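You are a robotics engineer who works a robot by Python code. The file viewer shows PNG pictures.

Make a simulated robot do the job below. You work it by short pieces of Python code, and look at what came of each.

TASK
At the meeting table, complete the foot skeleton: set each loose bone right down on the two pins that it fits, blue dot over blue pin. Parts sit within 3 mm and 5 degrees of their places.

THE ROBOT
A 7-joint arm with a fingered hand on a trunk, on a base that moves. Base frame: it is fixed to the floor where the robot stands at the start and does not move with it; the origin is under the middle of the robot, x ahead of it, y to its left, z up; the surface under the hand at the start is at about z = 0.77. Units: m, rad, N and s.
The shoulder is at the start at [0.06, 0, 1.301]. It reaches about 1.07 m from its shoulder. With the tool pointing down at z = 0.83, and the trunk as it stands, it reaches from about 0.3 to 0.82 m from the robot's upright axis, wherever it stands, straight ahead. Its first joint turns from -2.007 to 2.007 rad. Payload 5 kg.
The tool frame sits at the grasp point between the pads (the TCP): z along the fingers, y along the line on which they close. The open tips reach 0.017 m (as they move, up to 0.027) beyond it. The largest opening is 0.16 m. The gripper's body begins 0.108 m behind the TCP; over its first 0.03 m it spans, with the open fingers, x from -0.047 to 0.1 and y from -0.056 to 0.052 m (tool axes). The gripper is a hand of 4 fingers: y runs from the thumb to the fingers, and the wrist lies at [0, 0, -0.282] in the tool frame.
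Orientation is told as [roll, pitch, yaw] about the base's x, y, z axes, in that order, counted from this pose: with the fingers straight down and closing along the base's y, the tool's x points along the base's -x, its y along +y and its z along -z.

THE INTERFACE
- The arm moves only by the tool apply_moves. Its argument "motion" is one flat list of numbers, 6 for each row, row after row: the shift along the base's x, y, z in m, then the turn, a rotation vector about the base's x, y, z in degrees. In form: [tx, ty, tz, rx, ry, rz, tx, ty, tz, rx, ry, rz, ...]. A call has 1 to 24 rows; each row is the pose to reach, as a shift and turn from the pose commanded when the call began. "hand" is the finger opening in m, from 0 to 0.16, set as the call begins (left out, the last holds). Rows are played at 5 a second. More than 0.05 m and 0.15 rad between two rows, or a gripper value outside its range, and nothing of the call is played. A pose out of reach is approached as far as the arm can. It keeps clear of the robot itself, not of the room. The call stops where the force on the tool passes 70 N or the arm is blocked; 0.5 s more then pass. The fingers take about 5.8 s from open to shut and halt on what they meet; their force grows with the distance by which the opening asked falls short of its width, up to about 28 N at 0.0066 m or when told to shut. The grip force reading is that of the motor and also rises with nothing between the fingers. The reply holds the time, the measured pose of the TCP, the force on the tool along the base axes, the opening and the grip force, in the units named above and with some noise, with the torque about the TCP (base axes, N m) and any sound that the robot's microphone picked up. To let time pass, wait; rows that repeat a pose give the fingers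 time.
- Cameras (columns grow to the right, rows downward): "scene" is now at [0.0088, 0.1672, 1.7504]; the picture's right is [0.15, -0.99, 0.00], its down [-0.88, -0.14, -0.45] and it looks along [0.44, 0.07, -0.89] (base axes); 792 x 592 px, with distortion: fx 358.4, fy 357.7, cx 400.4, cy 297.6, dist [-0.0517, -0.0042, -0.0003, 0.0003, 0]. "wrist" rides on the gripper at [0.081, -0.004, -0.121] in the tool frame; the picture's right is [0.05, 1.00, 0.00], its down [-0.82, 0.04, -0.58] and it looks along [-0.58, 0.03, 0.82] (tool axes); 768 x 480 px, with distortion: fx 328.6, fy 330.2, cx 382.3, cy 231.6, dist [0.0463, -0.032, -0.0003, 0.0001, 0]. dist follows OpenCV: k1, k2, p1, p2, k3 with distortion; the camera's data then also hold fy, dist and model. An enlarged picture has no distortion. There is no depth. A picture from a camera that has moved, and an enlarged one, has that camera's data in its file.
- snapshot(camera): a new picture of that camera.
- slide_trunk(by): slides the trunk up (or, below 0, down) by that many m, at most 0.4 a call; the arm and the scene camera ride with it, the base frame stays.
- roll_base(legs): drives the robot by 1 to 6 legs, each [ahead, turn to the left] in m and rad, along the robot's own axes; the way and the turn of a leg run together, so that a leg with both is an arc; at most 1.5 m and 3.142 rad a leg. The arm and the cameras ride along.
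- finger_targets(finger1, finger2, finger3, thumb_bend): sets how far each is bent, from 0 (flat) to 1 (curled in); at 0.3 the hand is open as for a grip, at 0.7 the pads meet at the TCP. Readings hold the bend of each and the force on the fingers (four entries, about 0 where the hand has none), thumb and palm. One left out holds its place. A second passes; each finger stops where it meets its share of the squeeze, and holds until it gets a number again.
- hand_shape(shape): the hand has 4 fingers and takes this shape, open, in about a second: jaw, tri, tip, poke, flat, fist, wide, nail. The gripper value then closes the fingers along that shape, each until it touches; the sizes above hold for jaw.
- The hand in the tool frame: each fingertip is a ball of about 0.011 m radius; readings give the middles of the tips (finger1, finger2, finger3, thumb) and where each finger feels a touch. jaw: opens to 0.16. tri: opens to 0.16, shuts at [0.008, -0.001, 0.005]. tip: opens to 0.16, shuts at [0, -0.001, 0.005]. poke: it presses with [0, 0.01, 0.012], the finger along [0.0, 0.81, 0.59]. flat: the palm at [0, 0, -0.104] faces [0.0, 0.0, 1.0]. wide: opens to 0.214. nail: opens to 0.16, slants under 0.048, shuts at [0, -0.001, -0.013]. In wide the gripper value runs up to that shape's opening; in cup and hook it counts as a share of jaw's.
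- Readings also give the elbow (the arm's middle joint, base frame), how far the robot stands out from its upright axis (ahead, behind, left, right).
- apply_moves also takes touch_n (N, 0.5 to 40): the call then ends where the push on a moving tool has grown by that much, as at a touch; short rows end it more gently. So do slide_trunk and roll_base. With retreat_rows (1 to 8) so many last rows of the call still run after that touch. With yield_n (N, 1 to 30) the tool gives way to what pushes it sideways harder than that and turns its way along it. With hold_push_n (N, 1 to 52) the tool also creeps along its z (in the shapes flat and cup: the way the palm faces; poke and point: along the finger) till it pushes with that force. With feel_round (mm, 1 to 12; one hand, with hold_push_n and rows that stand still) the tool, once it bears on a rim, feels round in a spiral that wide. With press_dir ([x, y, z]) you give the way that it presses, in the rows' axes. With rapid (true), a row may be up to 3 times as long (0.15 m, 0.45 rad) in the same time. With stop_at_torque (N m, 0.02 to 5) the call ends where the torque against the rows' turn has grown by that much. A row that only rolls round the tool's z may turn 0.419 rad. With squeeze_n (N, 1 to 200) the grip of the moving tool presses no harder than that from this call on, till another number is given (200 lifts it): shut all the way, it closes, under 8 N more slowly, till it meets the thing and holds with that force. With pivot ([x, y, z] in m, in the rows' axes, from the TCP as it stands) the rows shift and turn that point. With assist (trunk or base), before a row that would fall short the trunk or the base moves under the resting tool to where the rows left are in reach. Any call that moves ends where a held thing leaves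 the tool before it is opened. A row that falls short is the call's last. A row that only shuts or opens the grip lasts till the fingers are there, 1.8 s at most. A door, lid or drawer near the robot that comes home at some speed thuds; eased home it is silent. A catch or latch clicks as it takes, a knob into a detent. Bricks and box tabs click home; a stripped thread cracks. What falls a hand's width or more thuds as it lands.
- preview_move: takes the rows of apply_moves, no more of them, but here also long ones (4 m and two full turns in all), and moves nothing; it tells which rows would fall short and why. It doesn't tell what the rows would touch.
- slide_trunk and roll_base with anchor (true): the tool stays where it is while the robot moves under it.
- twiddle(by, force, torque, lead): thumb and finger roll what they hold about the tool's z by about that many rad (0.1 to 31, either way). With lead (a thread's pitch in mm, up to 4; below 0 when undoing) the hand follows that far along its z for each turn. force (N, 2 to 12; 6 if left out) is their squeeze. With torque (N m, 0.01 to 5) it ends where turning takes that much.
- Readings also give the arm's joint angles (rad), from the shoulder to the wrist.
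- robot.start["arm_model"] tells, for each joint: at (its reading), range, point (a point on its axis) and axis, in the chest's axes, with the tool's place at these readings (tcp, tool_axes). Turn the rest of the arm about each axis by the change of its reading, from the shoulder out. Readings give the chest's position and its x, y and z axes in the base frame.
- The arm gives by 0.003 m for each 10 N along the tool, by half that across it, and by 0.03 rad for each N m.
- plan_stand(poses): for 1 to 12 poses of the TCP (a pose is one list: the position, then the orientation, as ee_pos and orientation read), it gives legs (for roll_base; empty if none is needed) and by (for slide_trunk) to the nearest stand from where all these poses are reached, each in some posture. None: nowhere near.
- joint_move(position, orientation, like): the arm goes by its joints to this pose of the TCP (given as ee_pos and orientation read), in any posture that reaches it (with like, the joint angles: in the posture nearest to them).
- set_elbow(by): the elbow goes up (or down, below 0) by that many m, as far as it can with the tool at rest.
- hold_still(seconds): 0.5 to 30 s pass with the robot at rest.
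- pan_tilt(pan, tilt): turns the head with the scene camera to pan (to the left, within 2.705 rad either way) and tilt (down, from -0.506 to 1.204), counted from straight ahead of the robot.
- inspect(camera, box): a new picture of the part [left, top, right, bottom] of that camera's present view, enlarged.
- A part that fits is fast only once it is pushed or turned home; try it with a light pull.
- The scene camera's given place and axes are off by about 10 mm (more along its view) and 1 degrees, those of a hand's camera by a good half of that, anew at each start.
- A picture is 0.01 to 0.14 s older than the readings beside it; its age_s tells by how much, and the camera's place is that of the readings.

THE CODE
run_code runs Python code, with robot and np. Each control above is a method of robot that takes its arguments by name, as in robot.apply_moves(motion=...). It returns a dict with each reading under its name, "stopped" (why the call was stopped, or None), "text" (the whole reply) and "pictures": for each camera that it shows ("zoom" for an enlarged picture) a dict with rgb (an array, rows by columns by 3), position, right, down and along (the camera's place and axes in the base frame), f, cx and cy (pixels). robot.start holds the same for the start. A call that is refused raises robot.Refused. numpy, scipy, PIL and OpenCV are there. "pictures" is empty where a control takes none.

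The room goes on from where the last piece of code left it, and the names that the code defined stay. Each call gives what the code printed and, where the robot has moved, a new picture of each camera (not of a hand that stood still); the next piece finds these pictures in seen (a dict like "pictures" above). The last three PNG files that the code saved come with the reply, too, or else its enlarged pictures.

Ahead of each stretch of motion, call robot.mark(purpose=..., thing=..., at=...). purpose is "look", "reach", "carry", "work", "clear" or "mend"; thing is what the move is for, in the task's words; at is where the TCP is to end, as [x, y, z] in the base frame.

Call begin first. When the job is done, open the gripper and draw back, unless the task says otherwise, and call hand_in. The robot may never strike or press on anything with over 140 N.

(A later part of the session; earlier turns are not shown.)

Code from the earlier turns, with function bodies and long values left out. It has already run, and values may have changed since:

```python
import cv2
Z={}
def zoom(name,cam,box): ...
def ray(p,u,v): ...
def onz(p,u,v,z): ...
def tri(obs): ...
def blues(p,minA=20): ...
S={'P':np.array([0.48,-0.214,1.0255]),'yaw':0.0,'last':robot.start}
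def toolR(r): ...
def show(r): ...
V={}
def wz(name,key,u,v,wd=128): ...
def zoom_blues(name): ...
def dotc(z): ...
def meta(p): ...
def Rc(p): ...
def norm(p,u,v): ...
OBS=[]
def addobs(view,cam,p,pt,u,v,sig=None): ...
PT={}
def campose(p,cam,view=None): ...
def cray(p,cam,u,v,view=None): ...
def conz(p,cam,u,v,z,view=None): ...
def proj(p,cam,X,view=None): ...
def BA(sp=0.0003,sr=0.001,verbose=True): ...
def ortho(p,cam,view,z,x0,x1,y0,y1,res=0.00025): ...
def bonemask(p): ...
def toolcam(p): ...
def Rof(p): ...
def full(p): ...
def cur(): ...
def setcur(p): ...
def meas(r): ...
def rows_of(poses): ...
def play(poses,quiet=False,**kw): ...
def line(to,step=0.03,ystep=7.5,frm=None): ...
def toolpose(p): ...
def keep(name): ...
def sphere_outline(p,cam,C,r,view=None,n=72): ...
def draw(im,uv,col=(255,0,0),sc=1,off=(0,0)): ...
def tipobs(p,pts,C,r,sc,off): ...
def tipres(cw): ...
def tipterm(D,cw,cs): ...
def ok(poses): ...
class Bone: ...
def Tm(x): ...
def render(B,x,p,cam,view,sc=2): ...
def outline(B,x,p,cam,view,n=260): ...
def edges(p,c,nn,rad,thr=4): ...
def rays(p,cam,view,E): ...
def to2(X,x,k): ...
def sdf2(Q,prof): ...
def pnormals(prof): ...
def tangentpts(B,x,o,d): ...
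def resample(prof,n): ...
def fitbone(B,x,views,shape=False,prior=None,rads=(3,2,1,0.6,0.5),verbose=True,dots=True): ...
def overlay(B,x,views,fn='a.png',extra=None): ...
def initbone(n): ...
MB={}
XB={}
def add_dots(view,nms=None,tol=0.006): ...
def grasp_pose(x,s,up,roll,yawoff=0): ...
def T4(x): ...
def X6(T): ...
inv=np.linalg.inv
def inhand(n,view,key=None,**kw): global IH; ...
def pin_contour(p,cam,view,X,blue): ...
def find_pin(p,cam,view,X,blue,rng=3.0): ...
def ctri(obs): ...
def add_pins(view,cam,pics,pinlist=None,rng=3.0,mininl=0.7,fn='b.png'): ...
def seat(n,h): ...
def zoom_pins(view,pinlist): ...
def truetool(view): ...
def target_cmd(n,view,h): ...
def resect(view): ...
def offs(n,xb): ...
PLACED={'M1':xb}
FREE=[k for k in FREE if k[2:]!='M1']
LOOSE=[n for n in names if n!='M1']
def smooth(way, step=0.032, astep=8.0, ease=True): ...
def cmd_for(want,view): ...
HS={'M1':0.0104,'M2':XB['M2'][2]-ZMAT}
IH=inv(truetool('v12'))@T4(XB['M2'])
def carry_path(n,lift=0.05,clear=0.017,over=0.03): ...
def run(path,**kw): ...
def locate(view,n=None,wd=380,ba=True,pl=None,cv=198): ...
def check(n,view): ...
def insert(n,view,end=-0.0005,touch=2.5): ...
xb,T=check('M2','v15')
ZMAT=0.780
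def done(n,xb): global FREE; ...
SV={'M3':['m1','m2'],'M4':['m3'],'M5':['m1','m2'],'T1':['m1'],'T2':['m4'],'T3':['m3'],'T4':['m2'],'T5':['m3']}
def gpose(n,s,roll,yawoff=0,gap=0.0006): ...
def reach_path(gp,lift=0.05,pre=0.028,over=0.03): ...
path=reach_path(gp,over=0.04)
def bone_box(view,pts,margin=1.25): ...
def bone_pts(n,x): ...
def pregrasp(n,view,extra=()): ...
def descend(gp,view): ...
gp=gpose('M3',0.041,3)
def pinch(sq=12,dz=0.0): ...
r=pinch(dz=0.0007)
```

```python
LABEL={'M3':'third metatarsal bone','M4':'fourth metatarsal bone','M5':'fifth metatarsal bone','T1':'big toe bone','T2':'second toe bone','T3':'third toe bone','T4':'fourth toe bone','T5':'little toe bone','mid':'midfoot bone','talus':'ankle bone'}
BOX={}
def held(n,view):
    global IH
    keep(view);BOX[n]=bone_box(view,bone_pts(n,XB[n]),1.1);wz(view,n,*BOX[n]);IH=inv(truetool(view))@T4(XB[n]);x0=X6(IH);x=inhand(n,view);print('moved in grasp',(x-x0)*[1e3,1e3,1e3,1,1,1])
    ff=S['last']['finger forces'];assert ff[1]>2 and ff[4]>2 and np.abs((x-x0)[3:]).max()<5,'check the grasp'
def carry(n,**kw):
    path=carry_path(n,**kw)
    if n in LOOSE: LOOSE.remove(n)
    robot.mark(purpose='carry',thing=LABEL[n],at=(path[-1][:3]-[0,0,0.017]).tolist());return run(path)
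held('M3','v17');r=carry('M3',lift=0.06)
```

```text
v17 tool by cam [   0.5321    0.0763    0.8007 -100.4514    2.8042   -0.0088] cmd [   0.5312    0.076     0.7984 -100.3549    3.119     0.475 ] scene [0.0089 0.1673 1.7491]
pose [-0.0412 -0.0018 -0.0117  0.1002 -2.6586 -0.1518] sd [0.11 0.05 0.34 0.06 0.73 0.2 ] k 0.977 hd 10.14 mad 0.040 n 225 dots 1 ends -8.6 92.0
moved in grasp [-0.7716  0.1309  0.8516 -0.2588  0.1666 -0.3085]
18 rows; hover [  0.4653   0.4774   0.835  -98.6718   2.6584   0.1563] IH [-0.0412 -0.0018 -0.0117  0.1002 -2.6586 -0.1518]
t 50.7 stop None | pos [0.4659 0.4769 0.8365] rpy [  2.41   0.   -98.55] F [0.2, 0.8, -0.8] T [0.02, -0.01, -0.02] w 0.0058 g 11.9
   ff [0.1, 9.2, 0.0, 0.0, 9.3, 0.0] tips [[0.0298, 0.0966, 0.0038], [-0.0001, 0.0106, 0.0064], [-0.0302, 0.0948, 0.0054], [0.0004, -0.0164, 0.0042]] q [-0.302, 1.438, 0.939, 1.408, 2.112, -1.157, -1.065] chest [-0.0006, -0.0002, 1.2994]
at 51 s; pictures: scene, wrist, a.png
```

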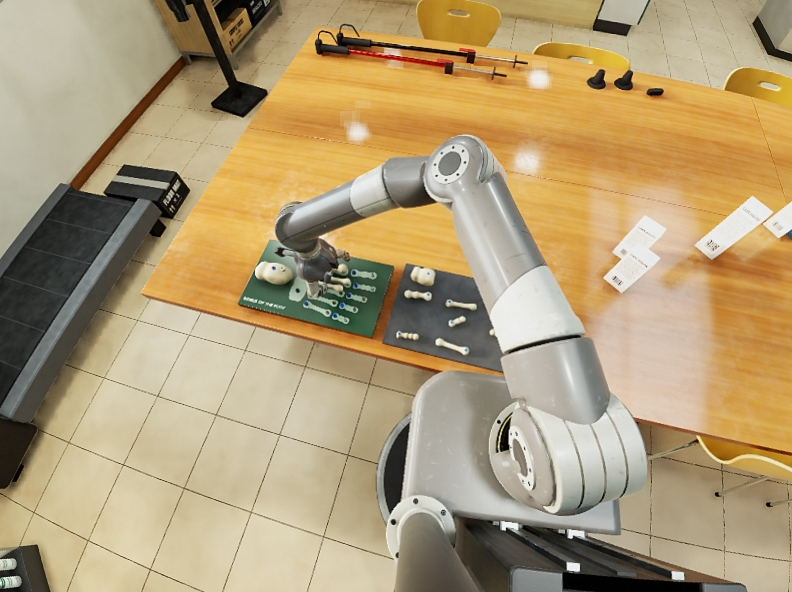

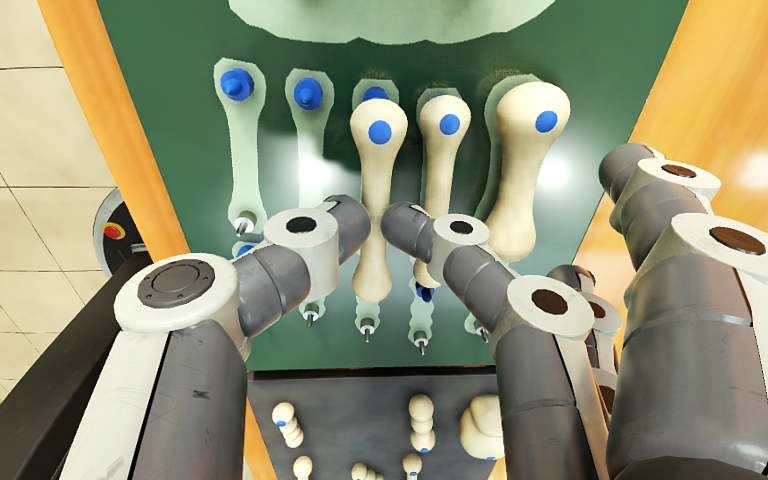

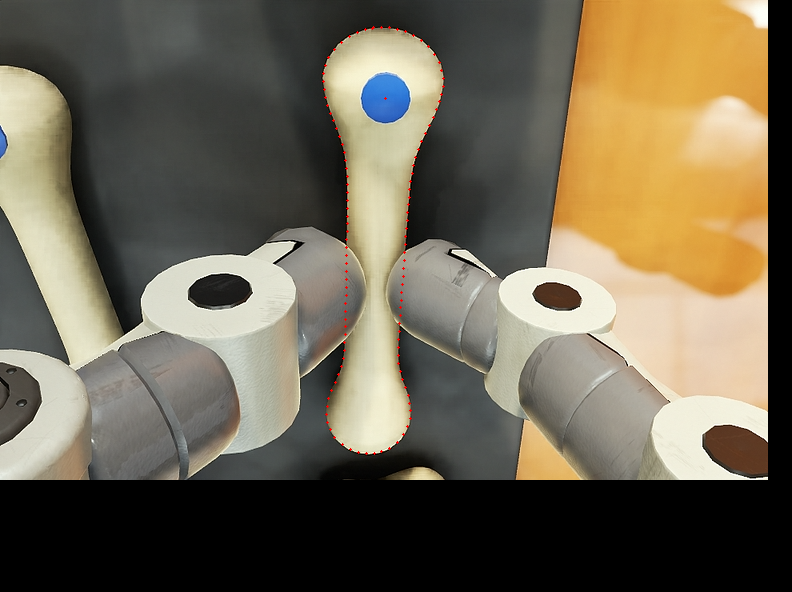

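```python
def loc(view,n,ba=False): locate(view,n,wd=BOX[n][2],cv=BOX[n][1],ba=ba);return check(n,view)
xb,T=loc('v18','M3',True);r=insert('M3','v18',end=0.001)
```

```text
v18 tool by cam [  0.4656   0.4769   0.8361 -98.5997   2.4527   0.027 ] cmd [  0.4653   0.4774   0.835  -98.6718   2.6584   0.1563] scene [0.0088 0.1676 1.749 ]
v18 {'b_M4': (0.85, -0.07), 'b_M5': (0.96, -0.07), 's_M5': (0.81, -0.02), 's_T2': (0.88, -0.02), 's_T3': (0.85, -0.03), 's_T4': (0.85, -0.01)}
   p_M1 area ratio 1.14
   p_M2 area ratio 1.15
chi2 121.1 dof 240
w [ 1.9915 -0.8554  5.5841 14.3663  0.8095  0.0563] +- [0.2487 0.3667 0.5388 0.8779 0.8928 0.7584]
s [-13.0132   2.0693  14.7137  -9.8511  -8.9976  27.5598] +- [2.1021 2.6202 0.9809 2.8006 2.3388 1.5514]
pose [-0.0413 -0.0017 -0.0115  0.0891 -2.6347 -0.0737] sd [0.09 0.05 0.3  0.06 0.73 0.19] k 0.977 hd 10.14 mad 0.033 n 224 dots 1 ends -8.6 92.0
M3 over collars (along,across,up) blue [ 0.55  0.38 26.65] steel [ 0.55  0.36 26.71] yaw,roll,pitch [-0.01 -0.18 -0.04]
to [  0.465    0.478    0.8173 -98.6572   2.8378   0.1961]
t 52.5 stop None | pos [0.4656 0.4778 0.8186] rpy [  2.41   0.   -98.55] F [0.1, -0.3, -0.6] T [-0.01, 0.0, -0.03] w 0.0057 g 11.7
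   ff [0.1, 9.2, 0.0, 0.0, 9.2, 0.0] tips [[0.0303, 0.0949, 0.0062], [-0.0001, 0.0106, 0.0064], [-0.0302, 0.0948, 0.0054], [0.0004, -0.0164, 0.0042]] q [-0.314, 1.47, 0.925, 1.382, 2.091, -1.14, -1.072] chest [-0.0006, -0.0001, 1.2994]
at 53 s; pictures: scene, wrist, a.png
```

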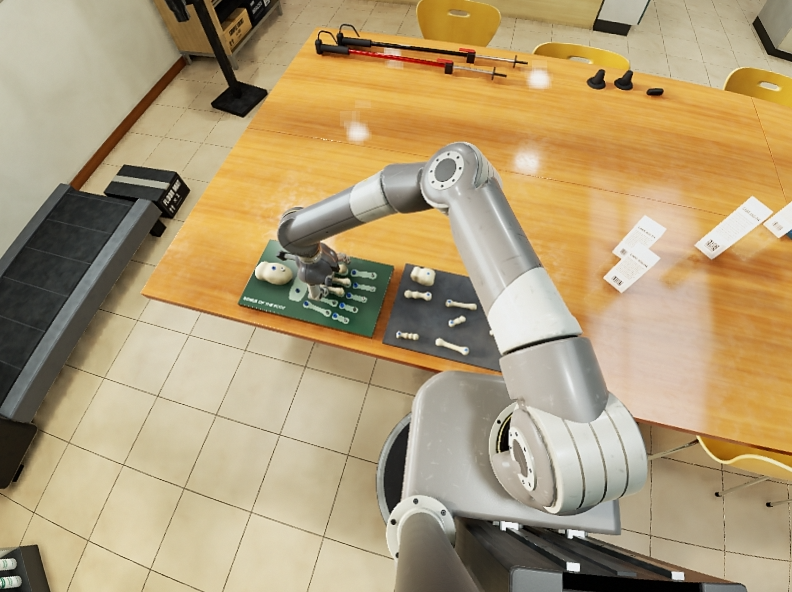

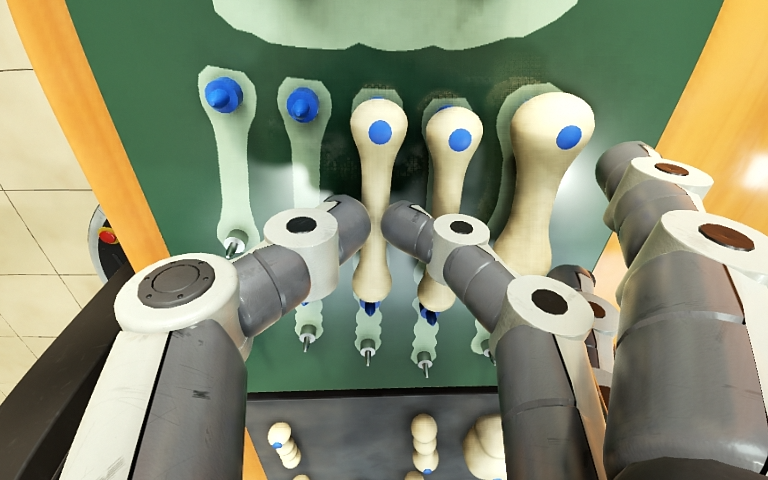

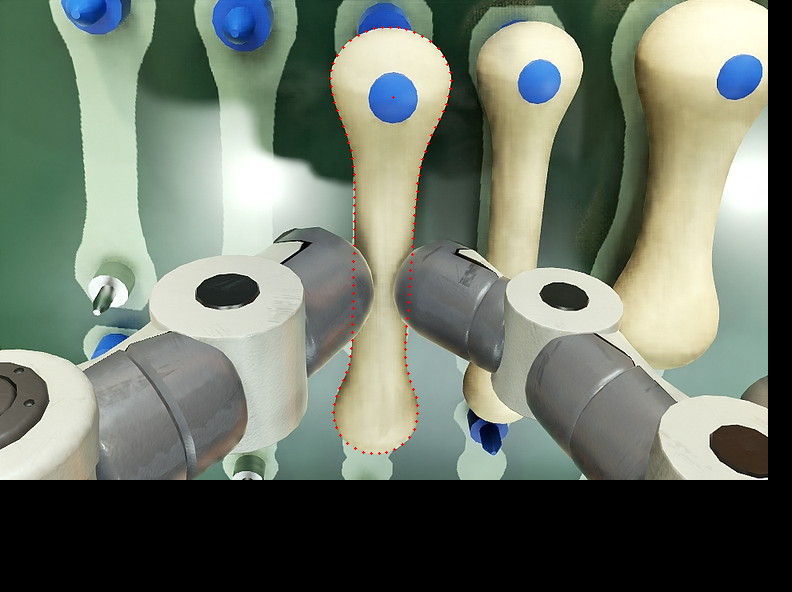

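```python
print(r.get('touch'));xb,T=loc('v19','M3')
```

```text
[None, [-0.0001, 0.0043, 0.009], None, [0.0002, -0.0063, 0.0082]]
v19 tool by cam [  0.4644   0.478    0.8177 -98.6506   2.46     0.0934] cmd [  0.465    0.478    0.8173 -98.6572   2.8378   0.1961] scene [0.0088 0.1677 1.749 ]
v19 {'b_M4': (0.92, -0.1), 'b_M5': (0.94, -0.09), 's_M5': (0.79, -0.02), 's_T2': (0.88, -0.02), 's_T3': (0.85, -0.02), 's_T4': (0.85, -0.03)}
   p_M1 area ratio 1.15
   p_M2 area ratio 1.15
resect [ 0.89 -0.69  1.35 -0.27 -0.8  -0.35] res [0.5 0.5 0.3 0.7 0.7 0.2 2.3 0.4]
pose [-0.0413 -0.0017 -0.0115  0.0971 -2.8617 -0.0724] sd [0.09 0.05 0.3  0.06 0.73 0.19] k 0.977 hd 10.14 mad 0.043 n 224 dots 1 ends -8.6 92.0
M3 over collars (along,across,up) blue [0.08 0.1  9.3 ] steel [0.08 0.09 9.29] yaw,roll,pitch [-0.01 -0.35  0.01]
at 53 s; pictures: a.png
```

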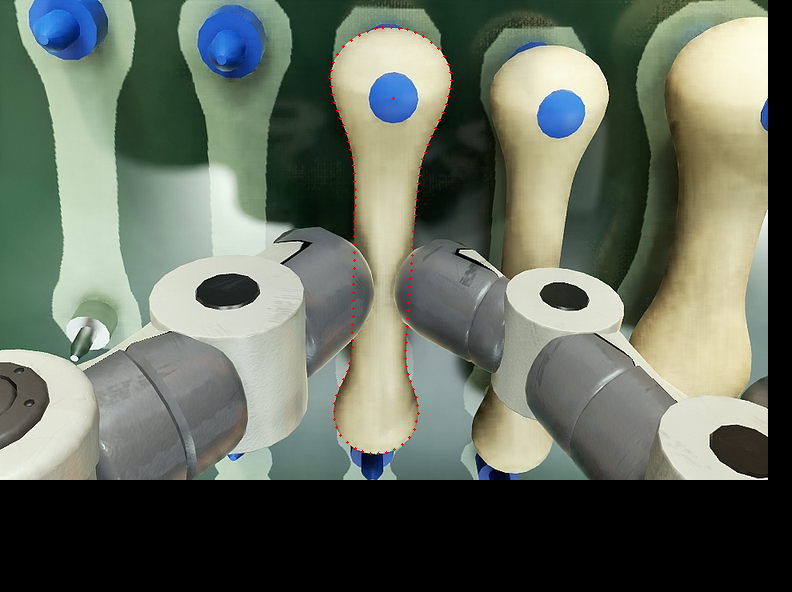

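```python
def release(n,w=0.0125,side=-0.0015,up=0.001,rows=3):
    c=cur();y=Rof(c).as_matrix()[:,1];t=c.copy();t[:3]+=y*side+[0,0,up]
    robot.mark(purpose='clear',thing=LABEL[n],at=t[:3].tolist())
    r=play([c+(t-c)*(i+1)/rows for i in range(rows)],hand=w);print(r.get('touch'));return r
r=release('M3')
```

```text
t 54.2 stop None | pos [0.4639 0.4768 0.82  ] rpy [  2.41   0.11 -98.55] F [0.1, -0.1, -0.1] T [-0.01, 0.01, -0.01] w 0.0129 g 0.1
   ff [0.1, 0.0, 0.0, 0.1, 0.0, 0.0] tips [[0.0304, 0.1202, -0.0122], [-0.0001, 0.0154, 0.006], [-0.0301, 0.1201, -0.0112], [0.0012, -0.0191, 0.0042]] q [-0.314, 1.466, 0.925, 1.388, 2.091, -1.138, -1.066] chest [-0.0005, -0.0001, 1.2993]
None
at 54 s; pictures: scene, wrist
```

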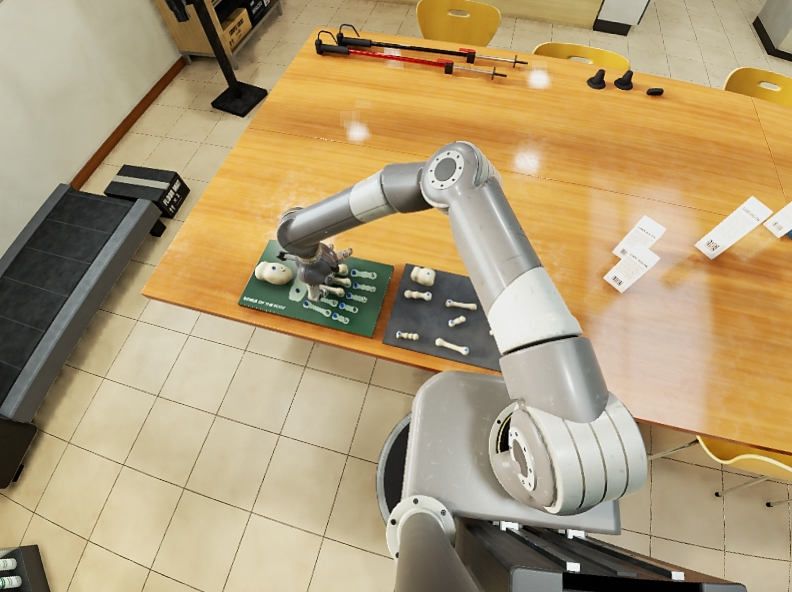

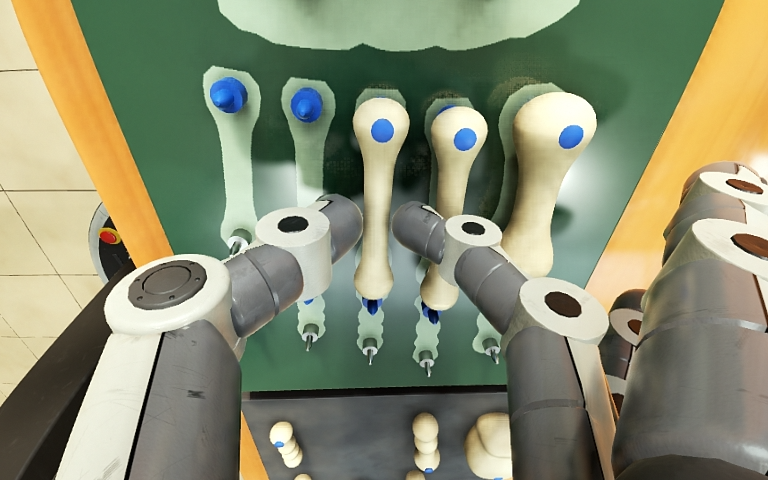

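```python
xb,T=loc('v20','M3')
```

```text
v20 tool by cam [  0.465    0.4781   0.8193 -98.6334   2.4585   0.1217] cmd [  0.4635   0.4782   0.8183 -98.6572   2.8378   0.1961] scene [0.0089 0.1677 1.749 ]
v20 {'b_M4': (0.96, -0.08), 'b_M5': (0.96, -0.09), 's_T1': (0.81, -0.02), 's_T2': (0.88, -0.02), 's_T3': (0.88, -0.02), 's_T4': (0.85, -0.02)}
   p_M1 area ratio 1.16
   p_M2 area ratio 1.16
resect [-1.   -0.48  0.56 -0.68 -0.15 -1.01] res [0.1 0.1 0.6 0.2 0.4 0.7 3.3 5.5]
pose [-0.0412 -0.0008 -0.0138  0.0976 -2.6616 -0.209 ] sd [0.1  0.05 0.32 0.06 0.73 0.2 ] k 0.977 hd 10.14 mad 0.049 n 260 dots 1 ends -8.6 92.0
M3 over collars (along,across,up) blue [ 0.07 -0.38  7.93] steel [ 0.07 -0.43  8.12] yaw,roll,pitch [-0.03 -0.19 -0.13]
at 54 s; pictures: a.png
```

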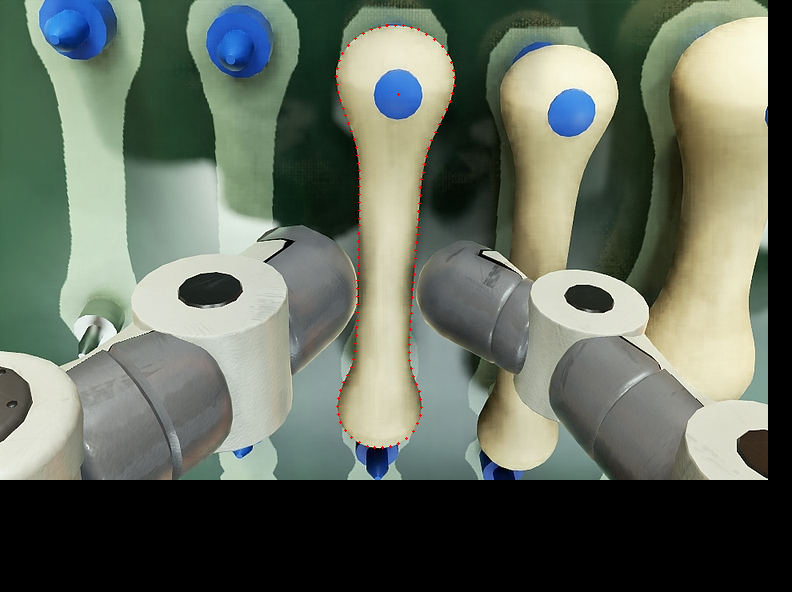

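```python
done('M3',xb)
OBS[:]=[(o[0],o[1],o[2],o[3],0.003) if o[2].startswith('p_') else o for o in OBS]
_addobs=addobs
def addobs(view,cam,p,pt,u,v,sig=None): _addobs(view,cam,p,pt,u,v,0.0025 if pt.startswith('p_') else sig)
gp=gpose('M4',0.038,4,-360);path=reach_path(gp,over=0.03,pre=0.026)
print(robot.preview_move(motion=rows_of(path[::-1][::2][::-1]))['text'])
robot.mark(purpose='reach',thing=LABEL['M4'],at=gp[:3].tolist())
r=run(path,hand=0.026);print(r['elbow'])
```

```text
25 rows to [   0.3375    0.1       0.8254 -283.1834    4.        0.    ]
every row is in reach
fingertips at the last pose, as now bent (base frame): [[0.214, 0.098, 0.847], [0.322, 0.103, 0.822], [0.228, 0.156, 0.846], [0.356, 0.096, 0.822]]
t 60.1 stop None | pos [0.3385 0.0987 0.8259] rpy [ 3.9  -0.4  76.55] F [0.0, -0.1, -0.1] T [0.01, 0.01, -0.01] w 0.0265 g 0.1
   ff [0.1, 0.0, 0.0, 0.0, 0.0, 0.0] tips [[0.0302, 0.1254, -0.0153], [0.0002, 0.0233, 0.0057], [-0.0304, 0.1243, -0.0154], [0.0001, -0.0263, 0.0044]] q [-0.431, 0.927, -0.117, 2.377, 2.173, 0.201, 1.449] chest [0.0001, 0.0004, 1.2994]
[0.3656, 0.1358, 1.4996]
at 60 s; pictures: scene, wrist
```

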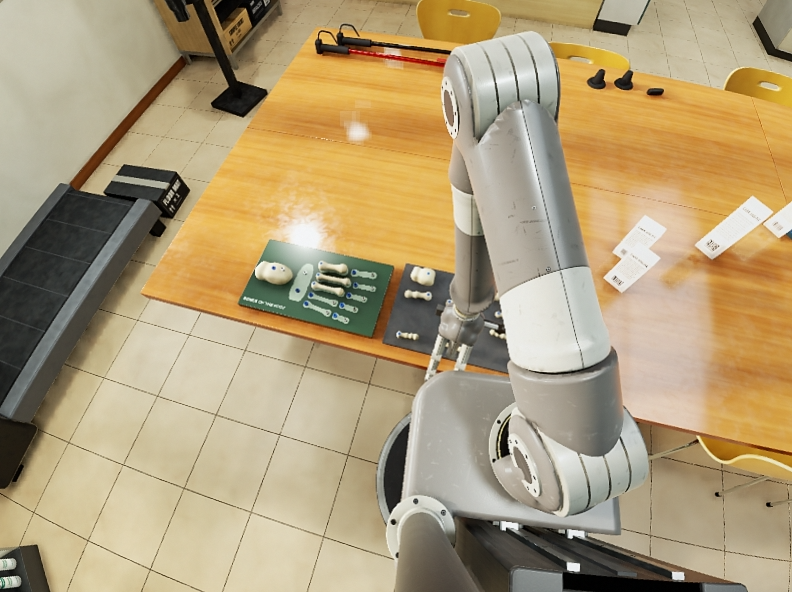

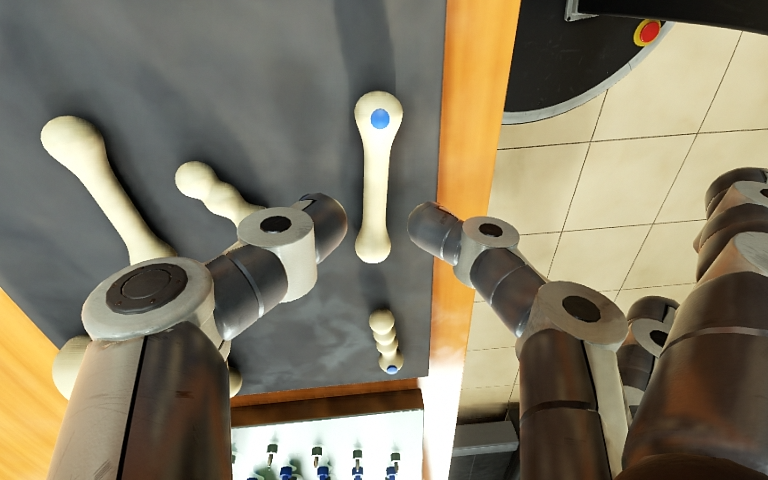

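```python
pregrasp('M4','v21');gp=gpose('M4',0.038,4,gap=0.001);r=descend(gp,'v21')
def fpinch(b=0.76):
    r=robot.finger_targets(finger1=0.0,finger2=b,finger3=0.0,thumb_bend=b);S['last']=r;show(r);print(r['bend'],r.get('touch'));return r
if r['finger forces'][4]<2 and r['ee_pos'][2]<0.802: r=fpinch()
```

```text
v21 tool by cam [ 0.339   0.0988  0.8279 76.5311  3.9642 -0.511 ] cmd [   0.3375    0.1       0.8254 -283.1834    4.        0.    ] scene [0.009  0.1673 1.7485]
[('T3', np.float64(1.38)), ('M4', np.float64(1.16))]
chi2 138.1 dof 276
w [ 2.0413 -0.8743  5.706  14.2354  0.9747 -0.0575] +- [0.2374 0.3638 0.5292 0.8529 0.8733 0.7366]
s [-12.9145   1.4603  14.6863 -10.4251  -9.0395  27.4542] +- [2.0531 2.5628 0.9662 2.7575 2.3085 1.5424]
pose [ 0.3289  0.0628  0.7876 76.7944  0.0355 -0.0459] sd [0.04 0.09 0.13 0.05 0.19 0.14] k 1.005 hd 10.03 mad 0.034 n 520 dots 2 ends -8.5 86.1
HS 0.007576290222215176
t 62.0 stop None | pos [0.337  0.1012 0.7989] rpy [ 3.67  0.   76.78] F [0.3, 0.3, 0.4] T [0.02, -0.02, -0.05] w 0.0266 g 0.1
   ff [0.0, 0.1, 0.0, 0.0, 0.3, 0.0] tips [[0.0302, 0.1254, -0.0153], [0.0002, 0.0233, 0.0057], [-0.0304, 0.1243, -0.0154], [0.0001, -0.0263, 0.0044]] q [-0.497, 1.014, -0.159, 2.334, 2.208, 0.264, 1.422] chest [-0.0, 0.0005, 1.2994]
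t 63.3 stop None | pos [0.3366 0.1009 0.7992] rpy [ 3.67  0.06 76.78] F [0.4, -0.2, 2.0] T [0.03, -0.02, 0.01] w 0.1349 g 2.7
   ff [0.0, 3.2, 0.0, 0.0, 2.2, 0.0] tips [[0.0296, 0.1281, -0.0181], [0.0, 0.0077, 0.0003], [-0.03, 0.1261, -0.0166], [0.0002, -0.0168, 0.0021]] q [-0.496, 1.014, -0.159, 2.334, 2.208, 0.262, 1.422] chest [-0.0001, 0.0005, 1.2994]
[0.0, 0.72, 0.0, 0.66] [None, [-0.0003, 0.0026, 0.0101], None, [-0.0001, -0.007, 0.0089]]
at 63 s; pictures: scene, wrist, b.png
```

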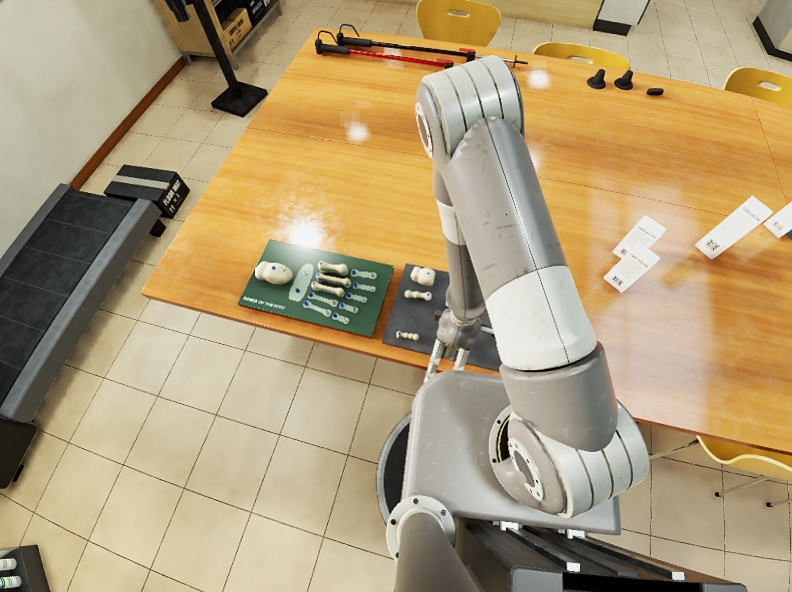

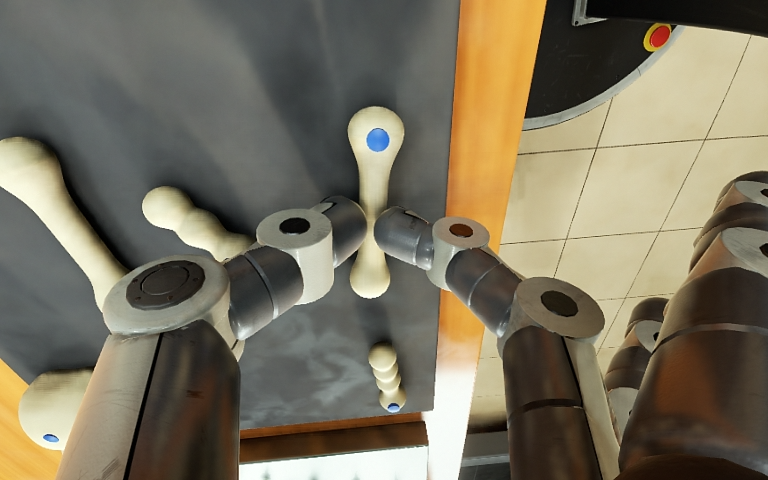

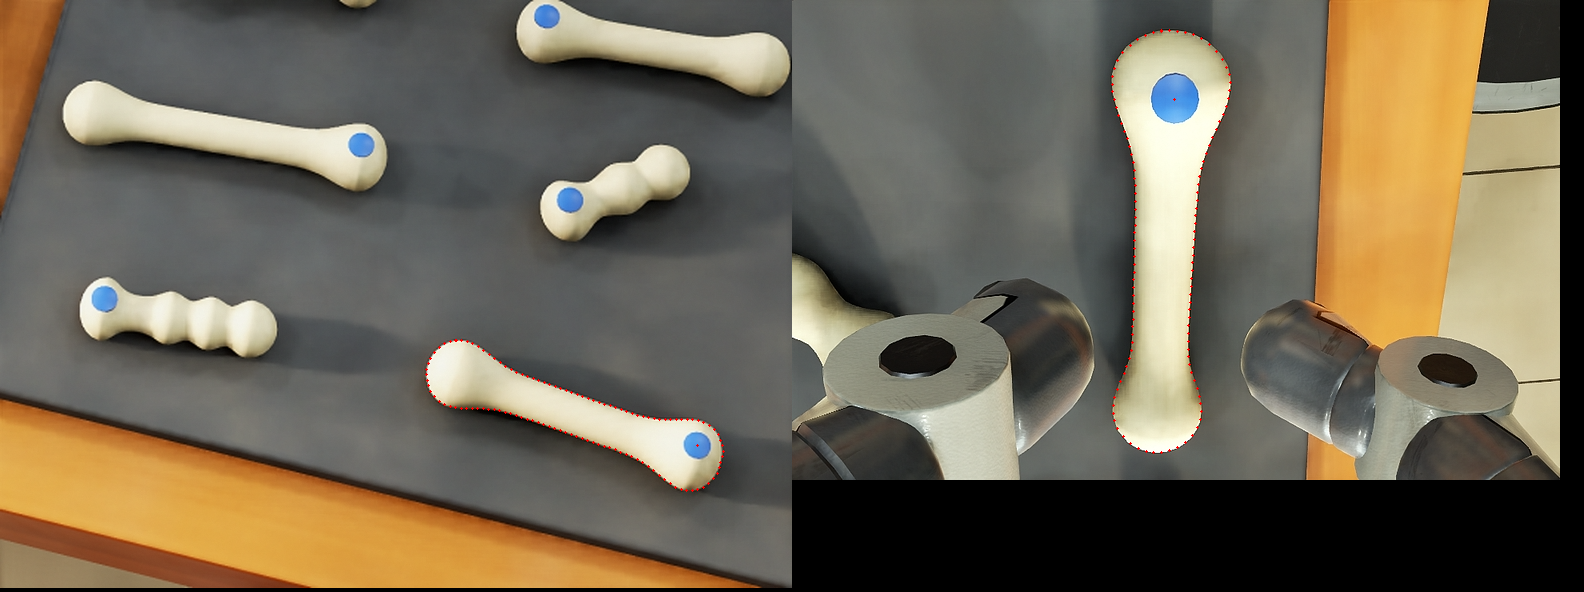

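```python
robot.mark(purpose='mend',thing=LABEL['M4'],at=cur()[:3].tolist())
r=play([cur()],hand=0.018)
if abs(r['fingertips'][1][2]-0.006)<0.002 and r['finger forces'][1]<0.5: r=play([cur()],hand=0.003,squeeze_n=8);print(r['bend'],r.get('touch'))
```

```text
t 64.0 stop None | pos [0.3367 0.1009 0.7991] rpy [ 3.67  0.06 76.78] F [-0.2, -1.1, 3.6] T [-0.01, -0.02, -0.03] w 0.0178 g 0.1
   ff [0.0, 2.7, 0.1, 0.0, 1.8, 0.0] tips [[0.0296, 0.1281, -0.0181], [0.0, 0.0077, 0.0003], [-0.03, 0.1261, -0.0166], [0.0005, -0.018, 0.0031]] q [-0.496, 1.014, -0.159, 2.334, 2.208, 0.262, 1.422] chest [-0.0001, 0.0004, 1.2994]
at 64 s; pictures: scene, wrist
```

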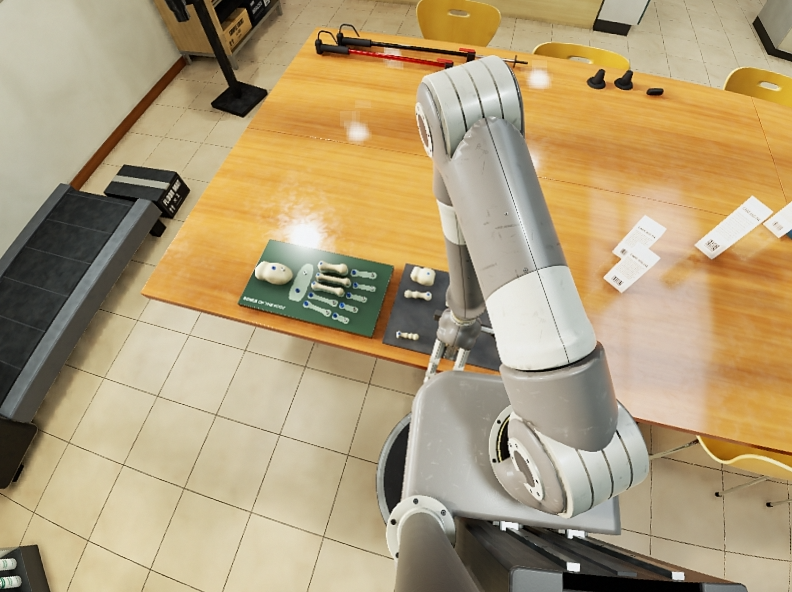

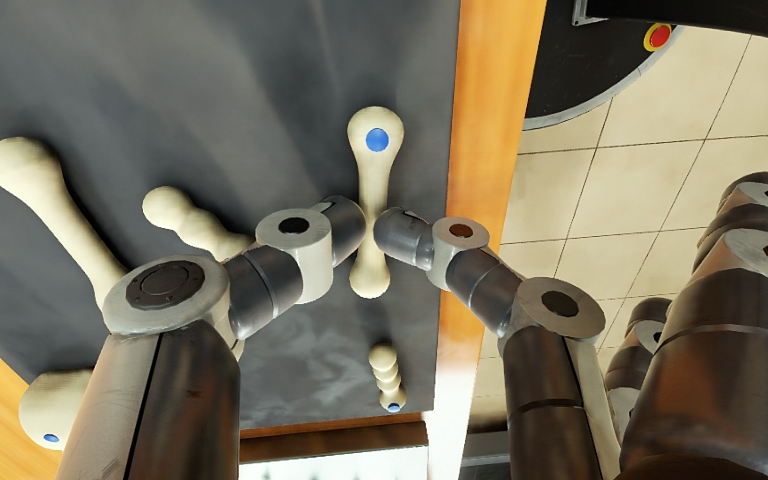

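```python
c=cur()
r=play([c+[0,0,0.003,0,0,0],c+[0,0,0.005,0,0,0],c+[0,0,0.005,0,0,0]],hand=0.024)
```

```text
t 65.1 stop None | pos [0.3368 0.1001 0.8042] rpy [ 3.67  0.11 76.89] F [0.5, 0.5, 0.2] T [-0.03, -0.02, -0.04] w 0.0227 g 0.1
   ff [0.0, 0.0, 0.0, 0.1, 0.1, 0.0] tips [[0.0306, 0.1255, -0.0163], [0.0, 0.0208, 0.0057], [-0.0293, 0.1252, -0.0148], [0.0002, -0.0237, 0.004]] q [-0.49, 1.0, -0.155, 2.342, 2.203, 0.251, 1.429] chest [-0.0, 0.0005, 1.2994]
at 65 s; pictures: scene, wrist
```

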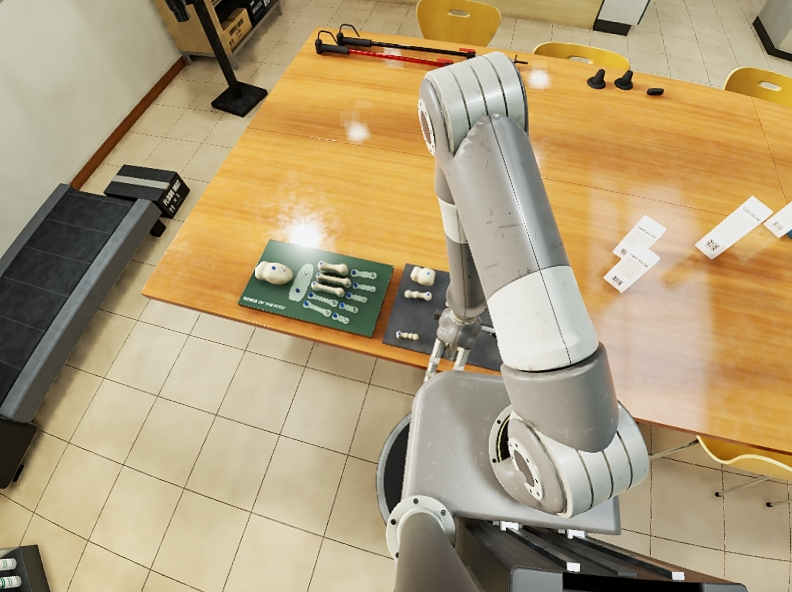

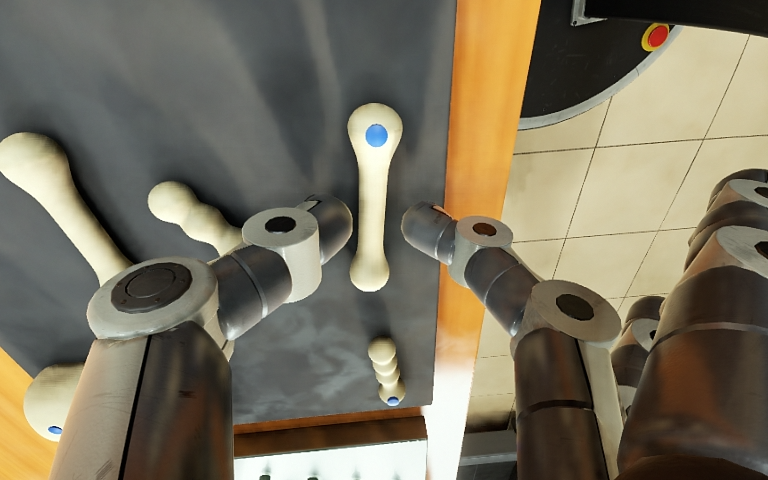

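```python
y_=Rof(c).as_matrix()[:,1];t=c.copy();t[:3]-=y_*0.001
robot.mark(purpose='reach',thing=LABEL['M4'],at=t[:3].tolist())
r=play(line(t,0.002),touch_n=2.5)
r=play([cur()],hand=0.004,squeeze_n=8);print(r['bend'],r.get('touch'))
```

```text
t 66.0 stop None | pos [0.3369 0.1    0.7982] rpy [ 3.67  0.17 76.83] F [-0.3, 0.3, 1.7] T [0.0, 0.0, -0.03] w 0.0234 g 0.1
   ff [0.0, 0.0, 0.0, 0.1, 1.6, 0.1] tips [[0.0296, 0.1254, -0.0154], [-0.0001, 0.0229, 0.0073], [-0.0293, 0.1252, -0.0148], [0.0002, -0.0237, 0.004]] q [-0.497, 1.016, -0.159, 2.332, 2.208, 0.262, 1.426] chest [-0.0, 0.0005, 1.2994]
t 67.3 stop None | pos [0.3368 0.0999 0.7983] rpy [ 3.61  0.11 76.78] F [0.4, 0.0, -0.1] T [-0.01, -0.06, -0.01] w 0.0056 g 5.1
   ff [0.0, 3.9, 0.0, 0.0, 4.7, 0.0] tips [[0.0296, 0.1176, -0.0089], [-0.0003, 0.012, 0.0057], [-0.0301, 0.117, -0.0075], [0.0006, -0.0171, 0.004]] q [-0.499, 1.016, -0.161, 2.332, 2.208, 0.264, 1.424] chest [-0.0, 0.0005, 1.2994]
[0.07, 0.69, 0.08, 0.68] [None, [-0.0006, 0.0041, 0.0093], None, [0.0005, -0.0089, 0.0113]]
at 67 s; pictures: scene, wrist
```

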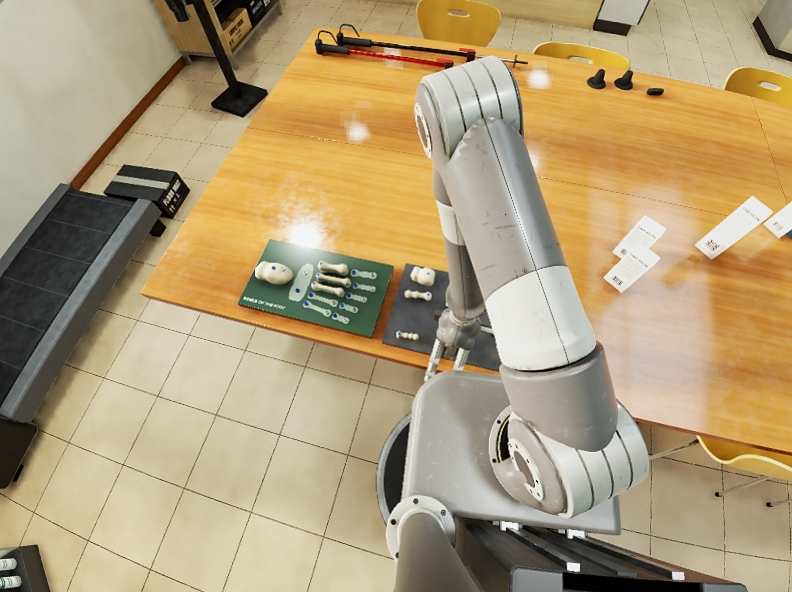

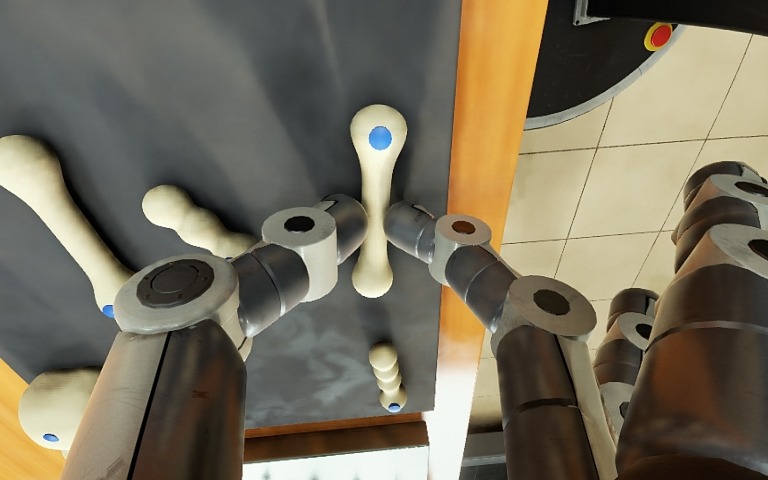

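```python
def flatten():
    r=robot.finger_targets(finger1=0.0,finger3=0.0);S['last']=r;show(r);print(r['bend'],r.get('touch'));return r
r=flatten()
```

```text
t 68.3 stop None | pos [0.3368 0.0999 0.7982] rpy [ 3.61  0.17 76.89] F [0.0, 0.3, 0.0] T [-0.01, -0.03, -0.01] w 0.1129 g 4.3
   ff [0.0, 4.2, 0.0, 0.0, 4.6, 0.1] tips [[0.0296, 0.1066, -0.001], [-0.0003, 0.012, 0.0057], [-0.0304, 0.1226, -0.0131], [0.0006, -0.0171, 0.004]] q [-0.497, 1.016, -0.159, 2.332, 2.208, 0.262, 1.424] chest [-0.0, 0.0005, 1.2994]
[0.15, 0.69, 0.03, 0.68] [None, [-0.0001, 0.0036, 0.0091], None, [-0.0006, -0.0088, 0.0092]]
at 68 s; pictures: scene, wrist
```

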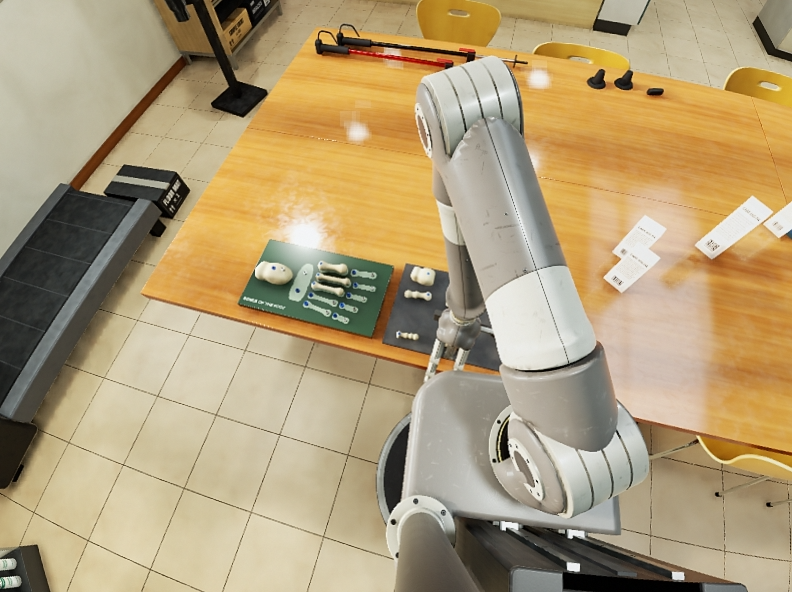

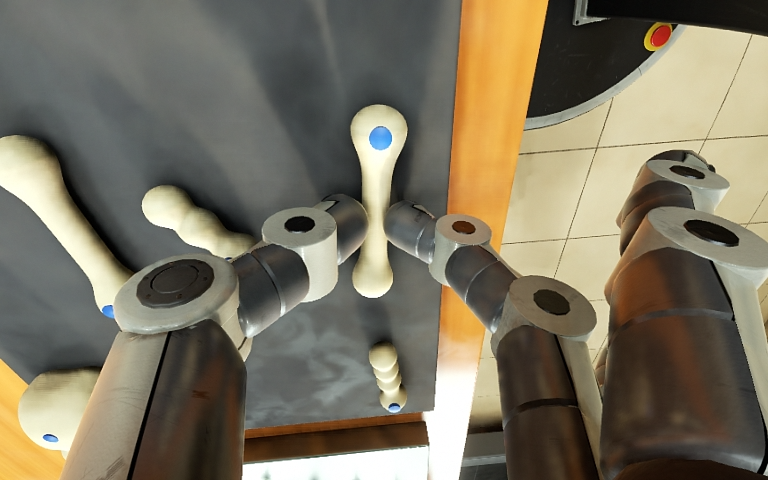

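```python
HS['M4']=0.008
held('M4','v22');r=carry('M4',lift=0.055);print(r['bend'])
```

```text
v22 tool by cam [ 0.3375  0.1011  0.7997 76.7865  3.7791  0.102 ] cmd [   0.3375    0.1006    0.7976 -283.0035    4.0117    0.4816] scene [0.0088 0.1675 1.7484]
pose [-0.0387 -0.0015 -0.0125  0.1777 -3.9166 -0.3563] sd [0.11 0.05 0.34 0.06 0.74 0.21] k 1.005 hd 10.03 mad 0.032 n 226 dots 1 ends -8.5 86.1
moved in grasp [ 0.486  -0.2913 -0.4013  0.1601 -0.173  -0.2092]
25 rows; hover [   0.4335    0.4871    0.8354 -102.2667    3.9155    0.3676] IH [-0.0387 -0.0015 -0.0125  0.1777 -3.9166 -0.3563]
Traceback (most recent call last):
  File "code58", line 2, in <module>
    held('M4','v22');r=carry('M4',lift=0.055);print(r['bend'])
                       ~~~~~^^^^^^^^^^^^^^^^^
  File "code47", line 10, in carry
    robot.mark(purpose='carry',thing=LABEL[n],at=(path[-1][:3]-[0,0,0.017]).tolist());return run(path)
                                                                                             ~~~^^^^^^
  File "code39", line 11, in run
    ok(path[:24] if len(path)<=24 else path[::-1][::2][::-1])
    ~~^^^^^^^^^^^^^^^^^^^^^^^^^^^^^^^^^^^^^^^^^^^^^^^^^^^^^^^
  File "code18", line 4, in ok
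    if 'every row is in reach' not in t: raise RuntimeError(t)
                                         ^^^^^^^^^^^^^^^^^^^^^
RuntimeError: would fall short: row 13 (row 13: joint 5, 7 at its end (1 is at the shoulder); short by 0.006 m and 1.693 rad; another posture of the arm reaches the last pose; with assist the robot looks for a place from which the rows are in reach)
fingertips at the last pose, as now bent (base frame): [[0.544, 0.494, 0.845], [0.446, 0.484, 0.832], [0.546, 0.432, 0.858], [0.417, 0.49, 0.832]]
at 68 s; pictures: scene, wrist, a.png
```

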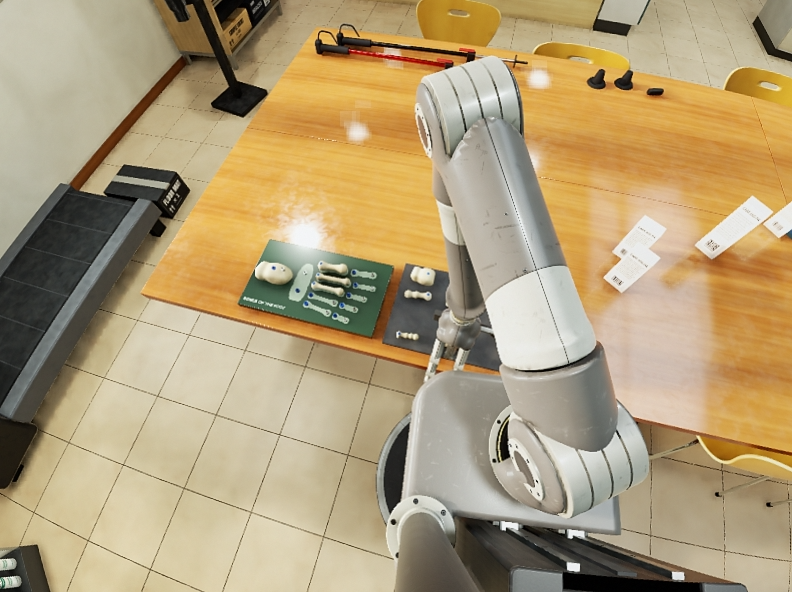

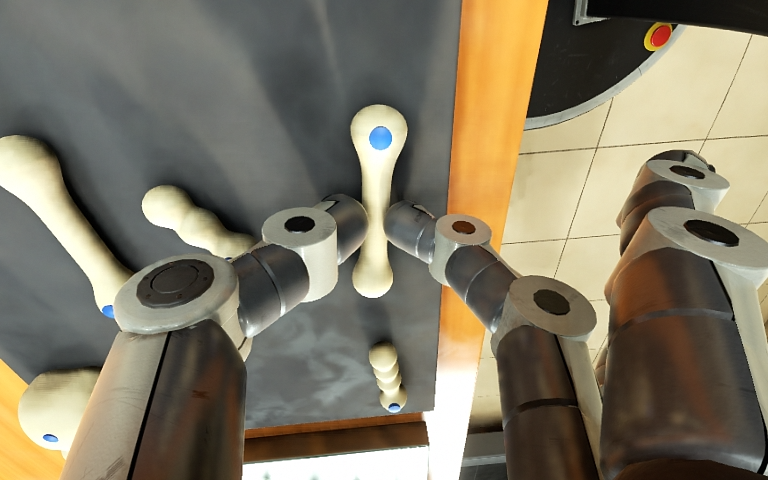

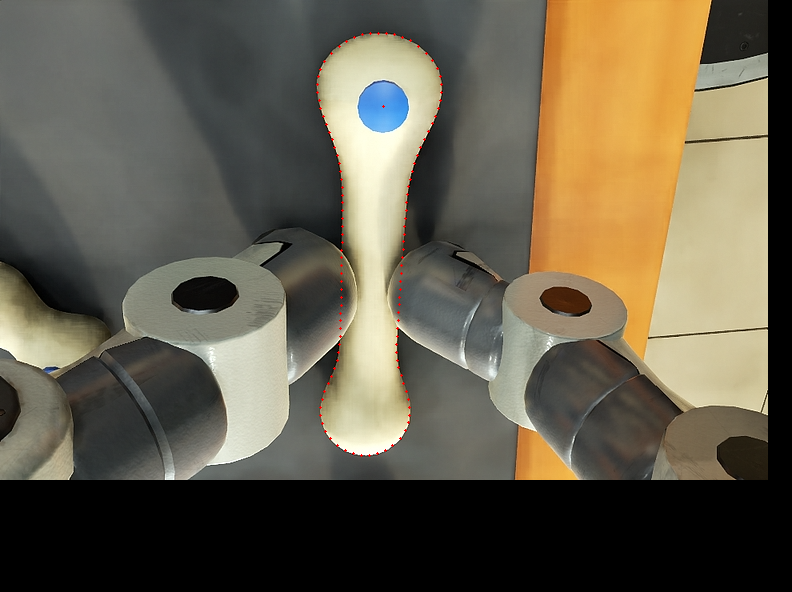

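```python
def rows_of(poses):
    c=cur();rows=[];prev=np.zeros(3)
    for p in poses:
        p=full(p);v=(Rof(p)*Rof(c).inv()).as_rotvec(degrees=True);a=np.linalg.norm(v)
        if a>90:
            v2=v*(a-360)/a
            if np.linalg.norm(v2-prev)<np.linalg.norm(v-prev): v=v2
        prev=v;rows+=[*(p[:3]-c[:3]),*v]
    return [float(x) for x in rows]
r=carry('M4',lift=0.05);print(r['bend'],r['elbow'])
```

```text
25 rows; hover [   0.4335    0.4871    0.8354 -102.2667    3.9155    0.3676] IH [-0.0387 -0.0015 -0.0125  0.1777 -3.9166 -0.3563]
t 74.2 stop None | pos [0.4321 0.4881 0.8366] rpy [   4.07    0.11 -102.39] F [1.0, 0.0, 0.0] T [0.01, 0.01, 0.01] w 0.1122 g 4.0
   ff [0.0, 4.1, 0.0, 0.0, 3.9, 0.0] tips [[0.0296, 0.1066, -0.001], [-0.0003, 0.012, 0.0057], [-0.0304, 0.1226, -0.0131], [0.0006, -0.0171, 0.004]] q [-0.354, 1.412, 0.915, 1.466, 2.073, -1.138, -0.894] chest [0.0005, 0.0005, 1.3011]
[0.15, 0.69, 0.03, 0.68] [0.4091, 0.1624, 1.3372]
at 74 s; pictures: scene, wrist
```

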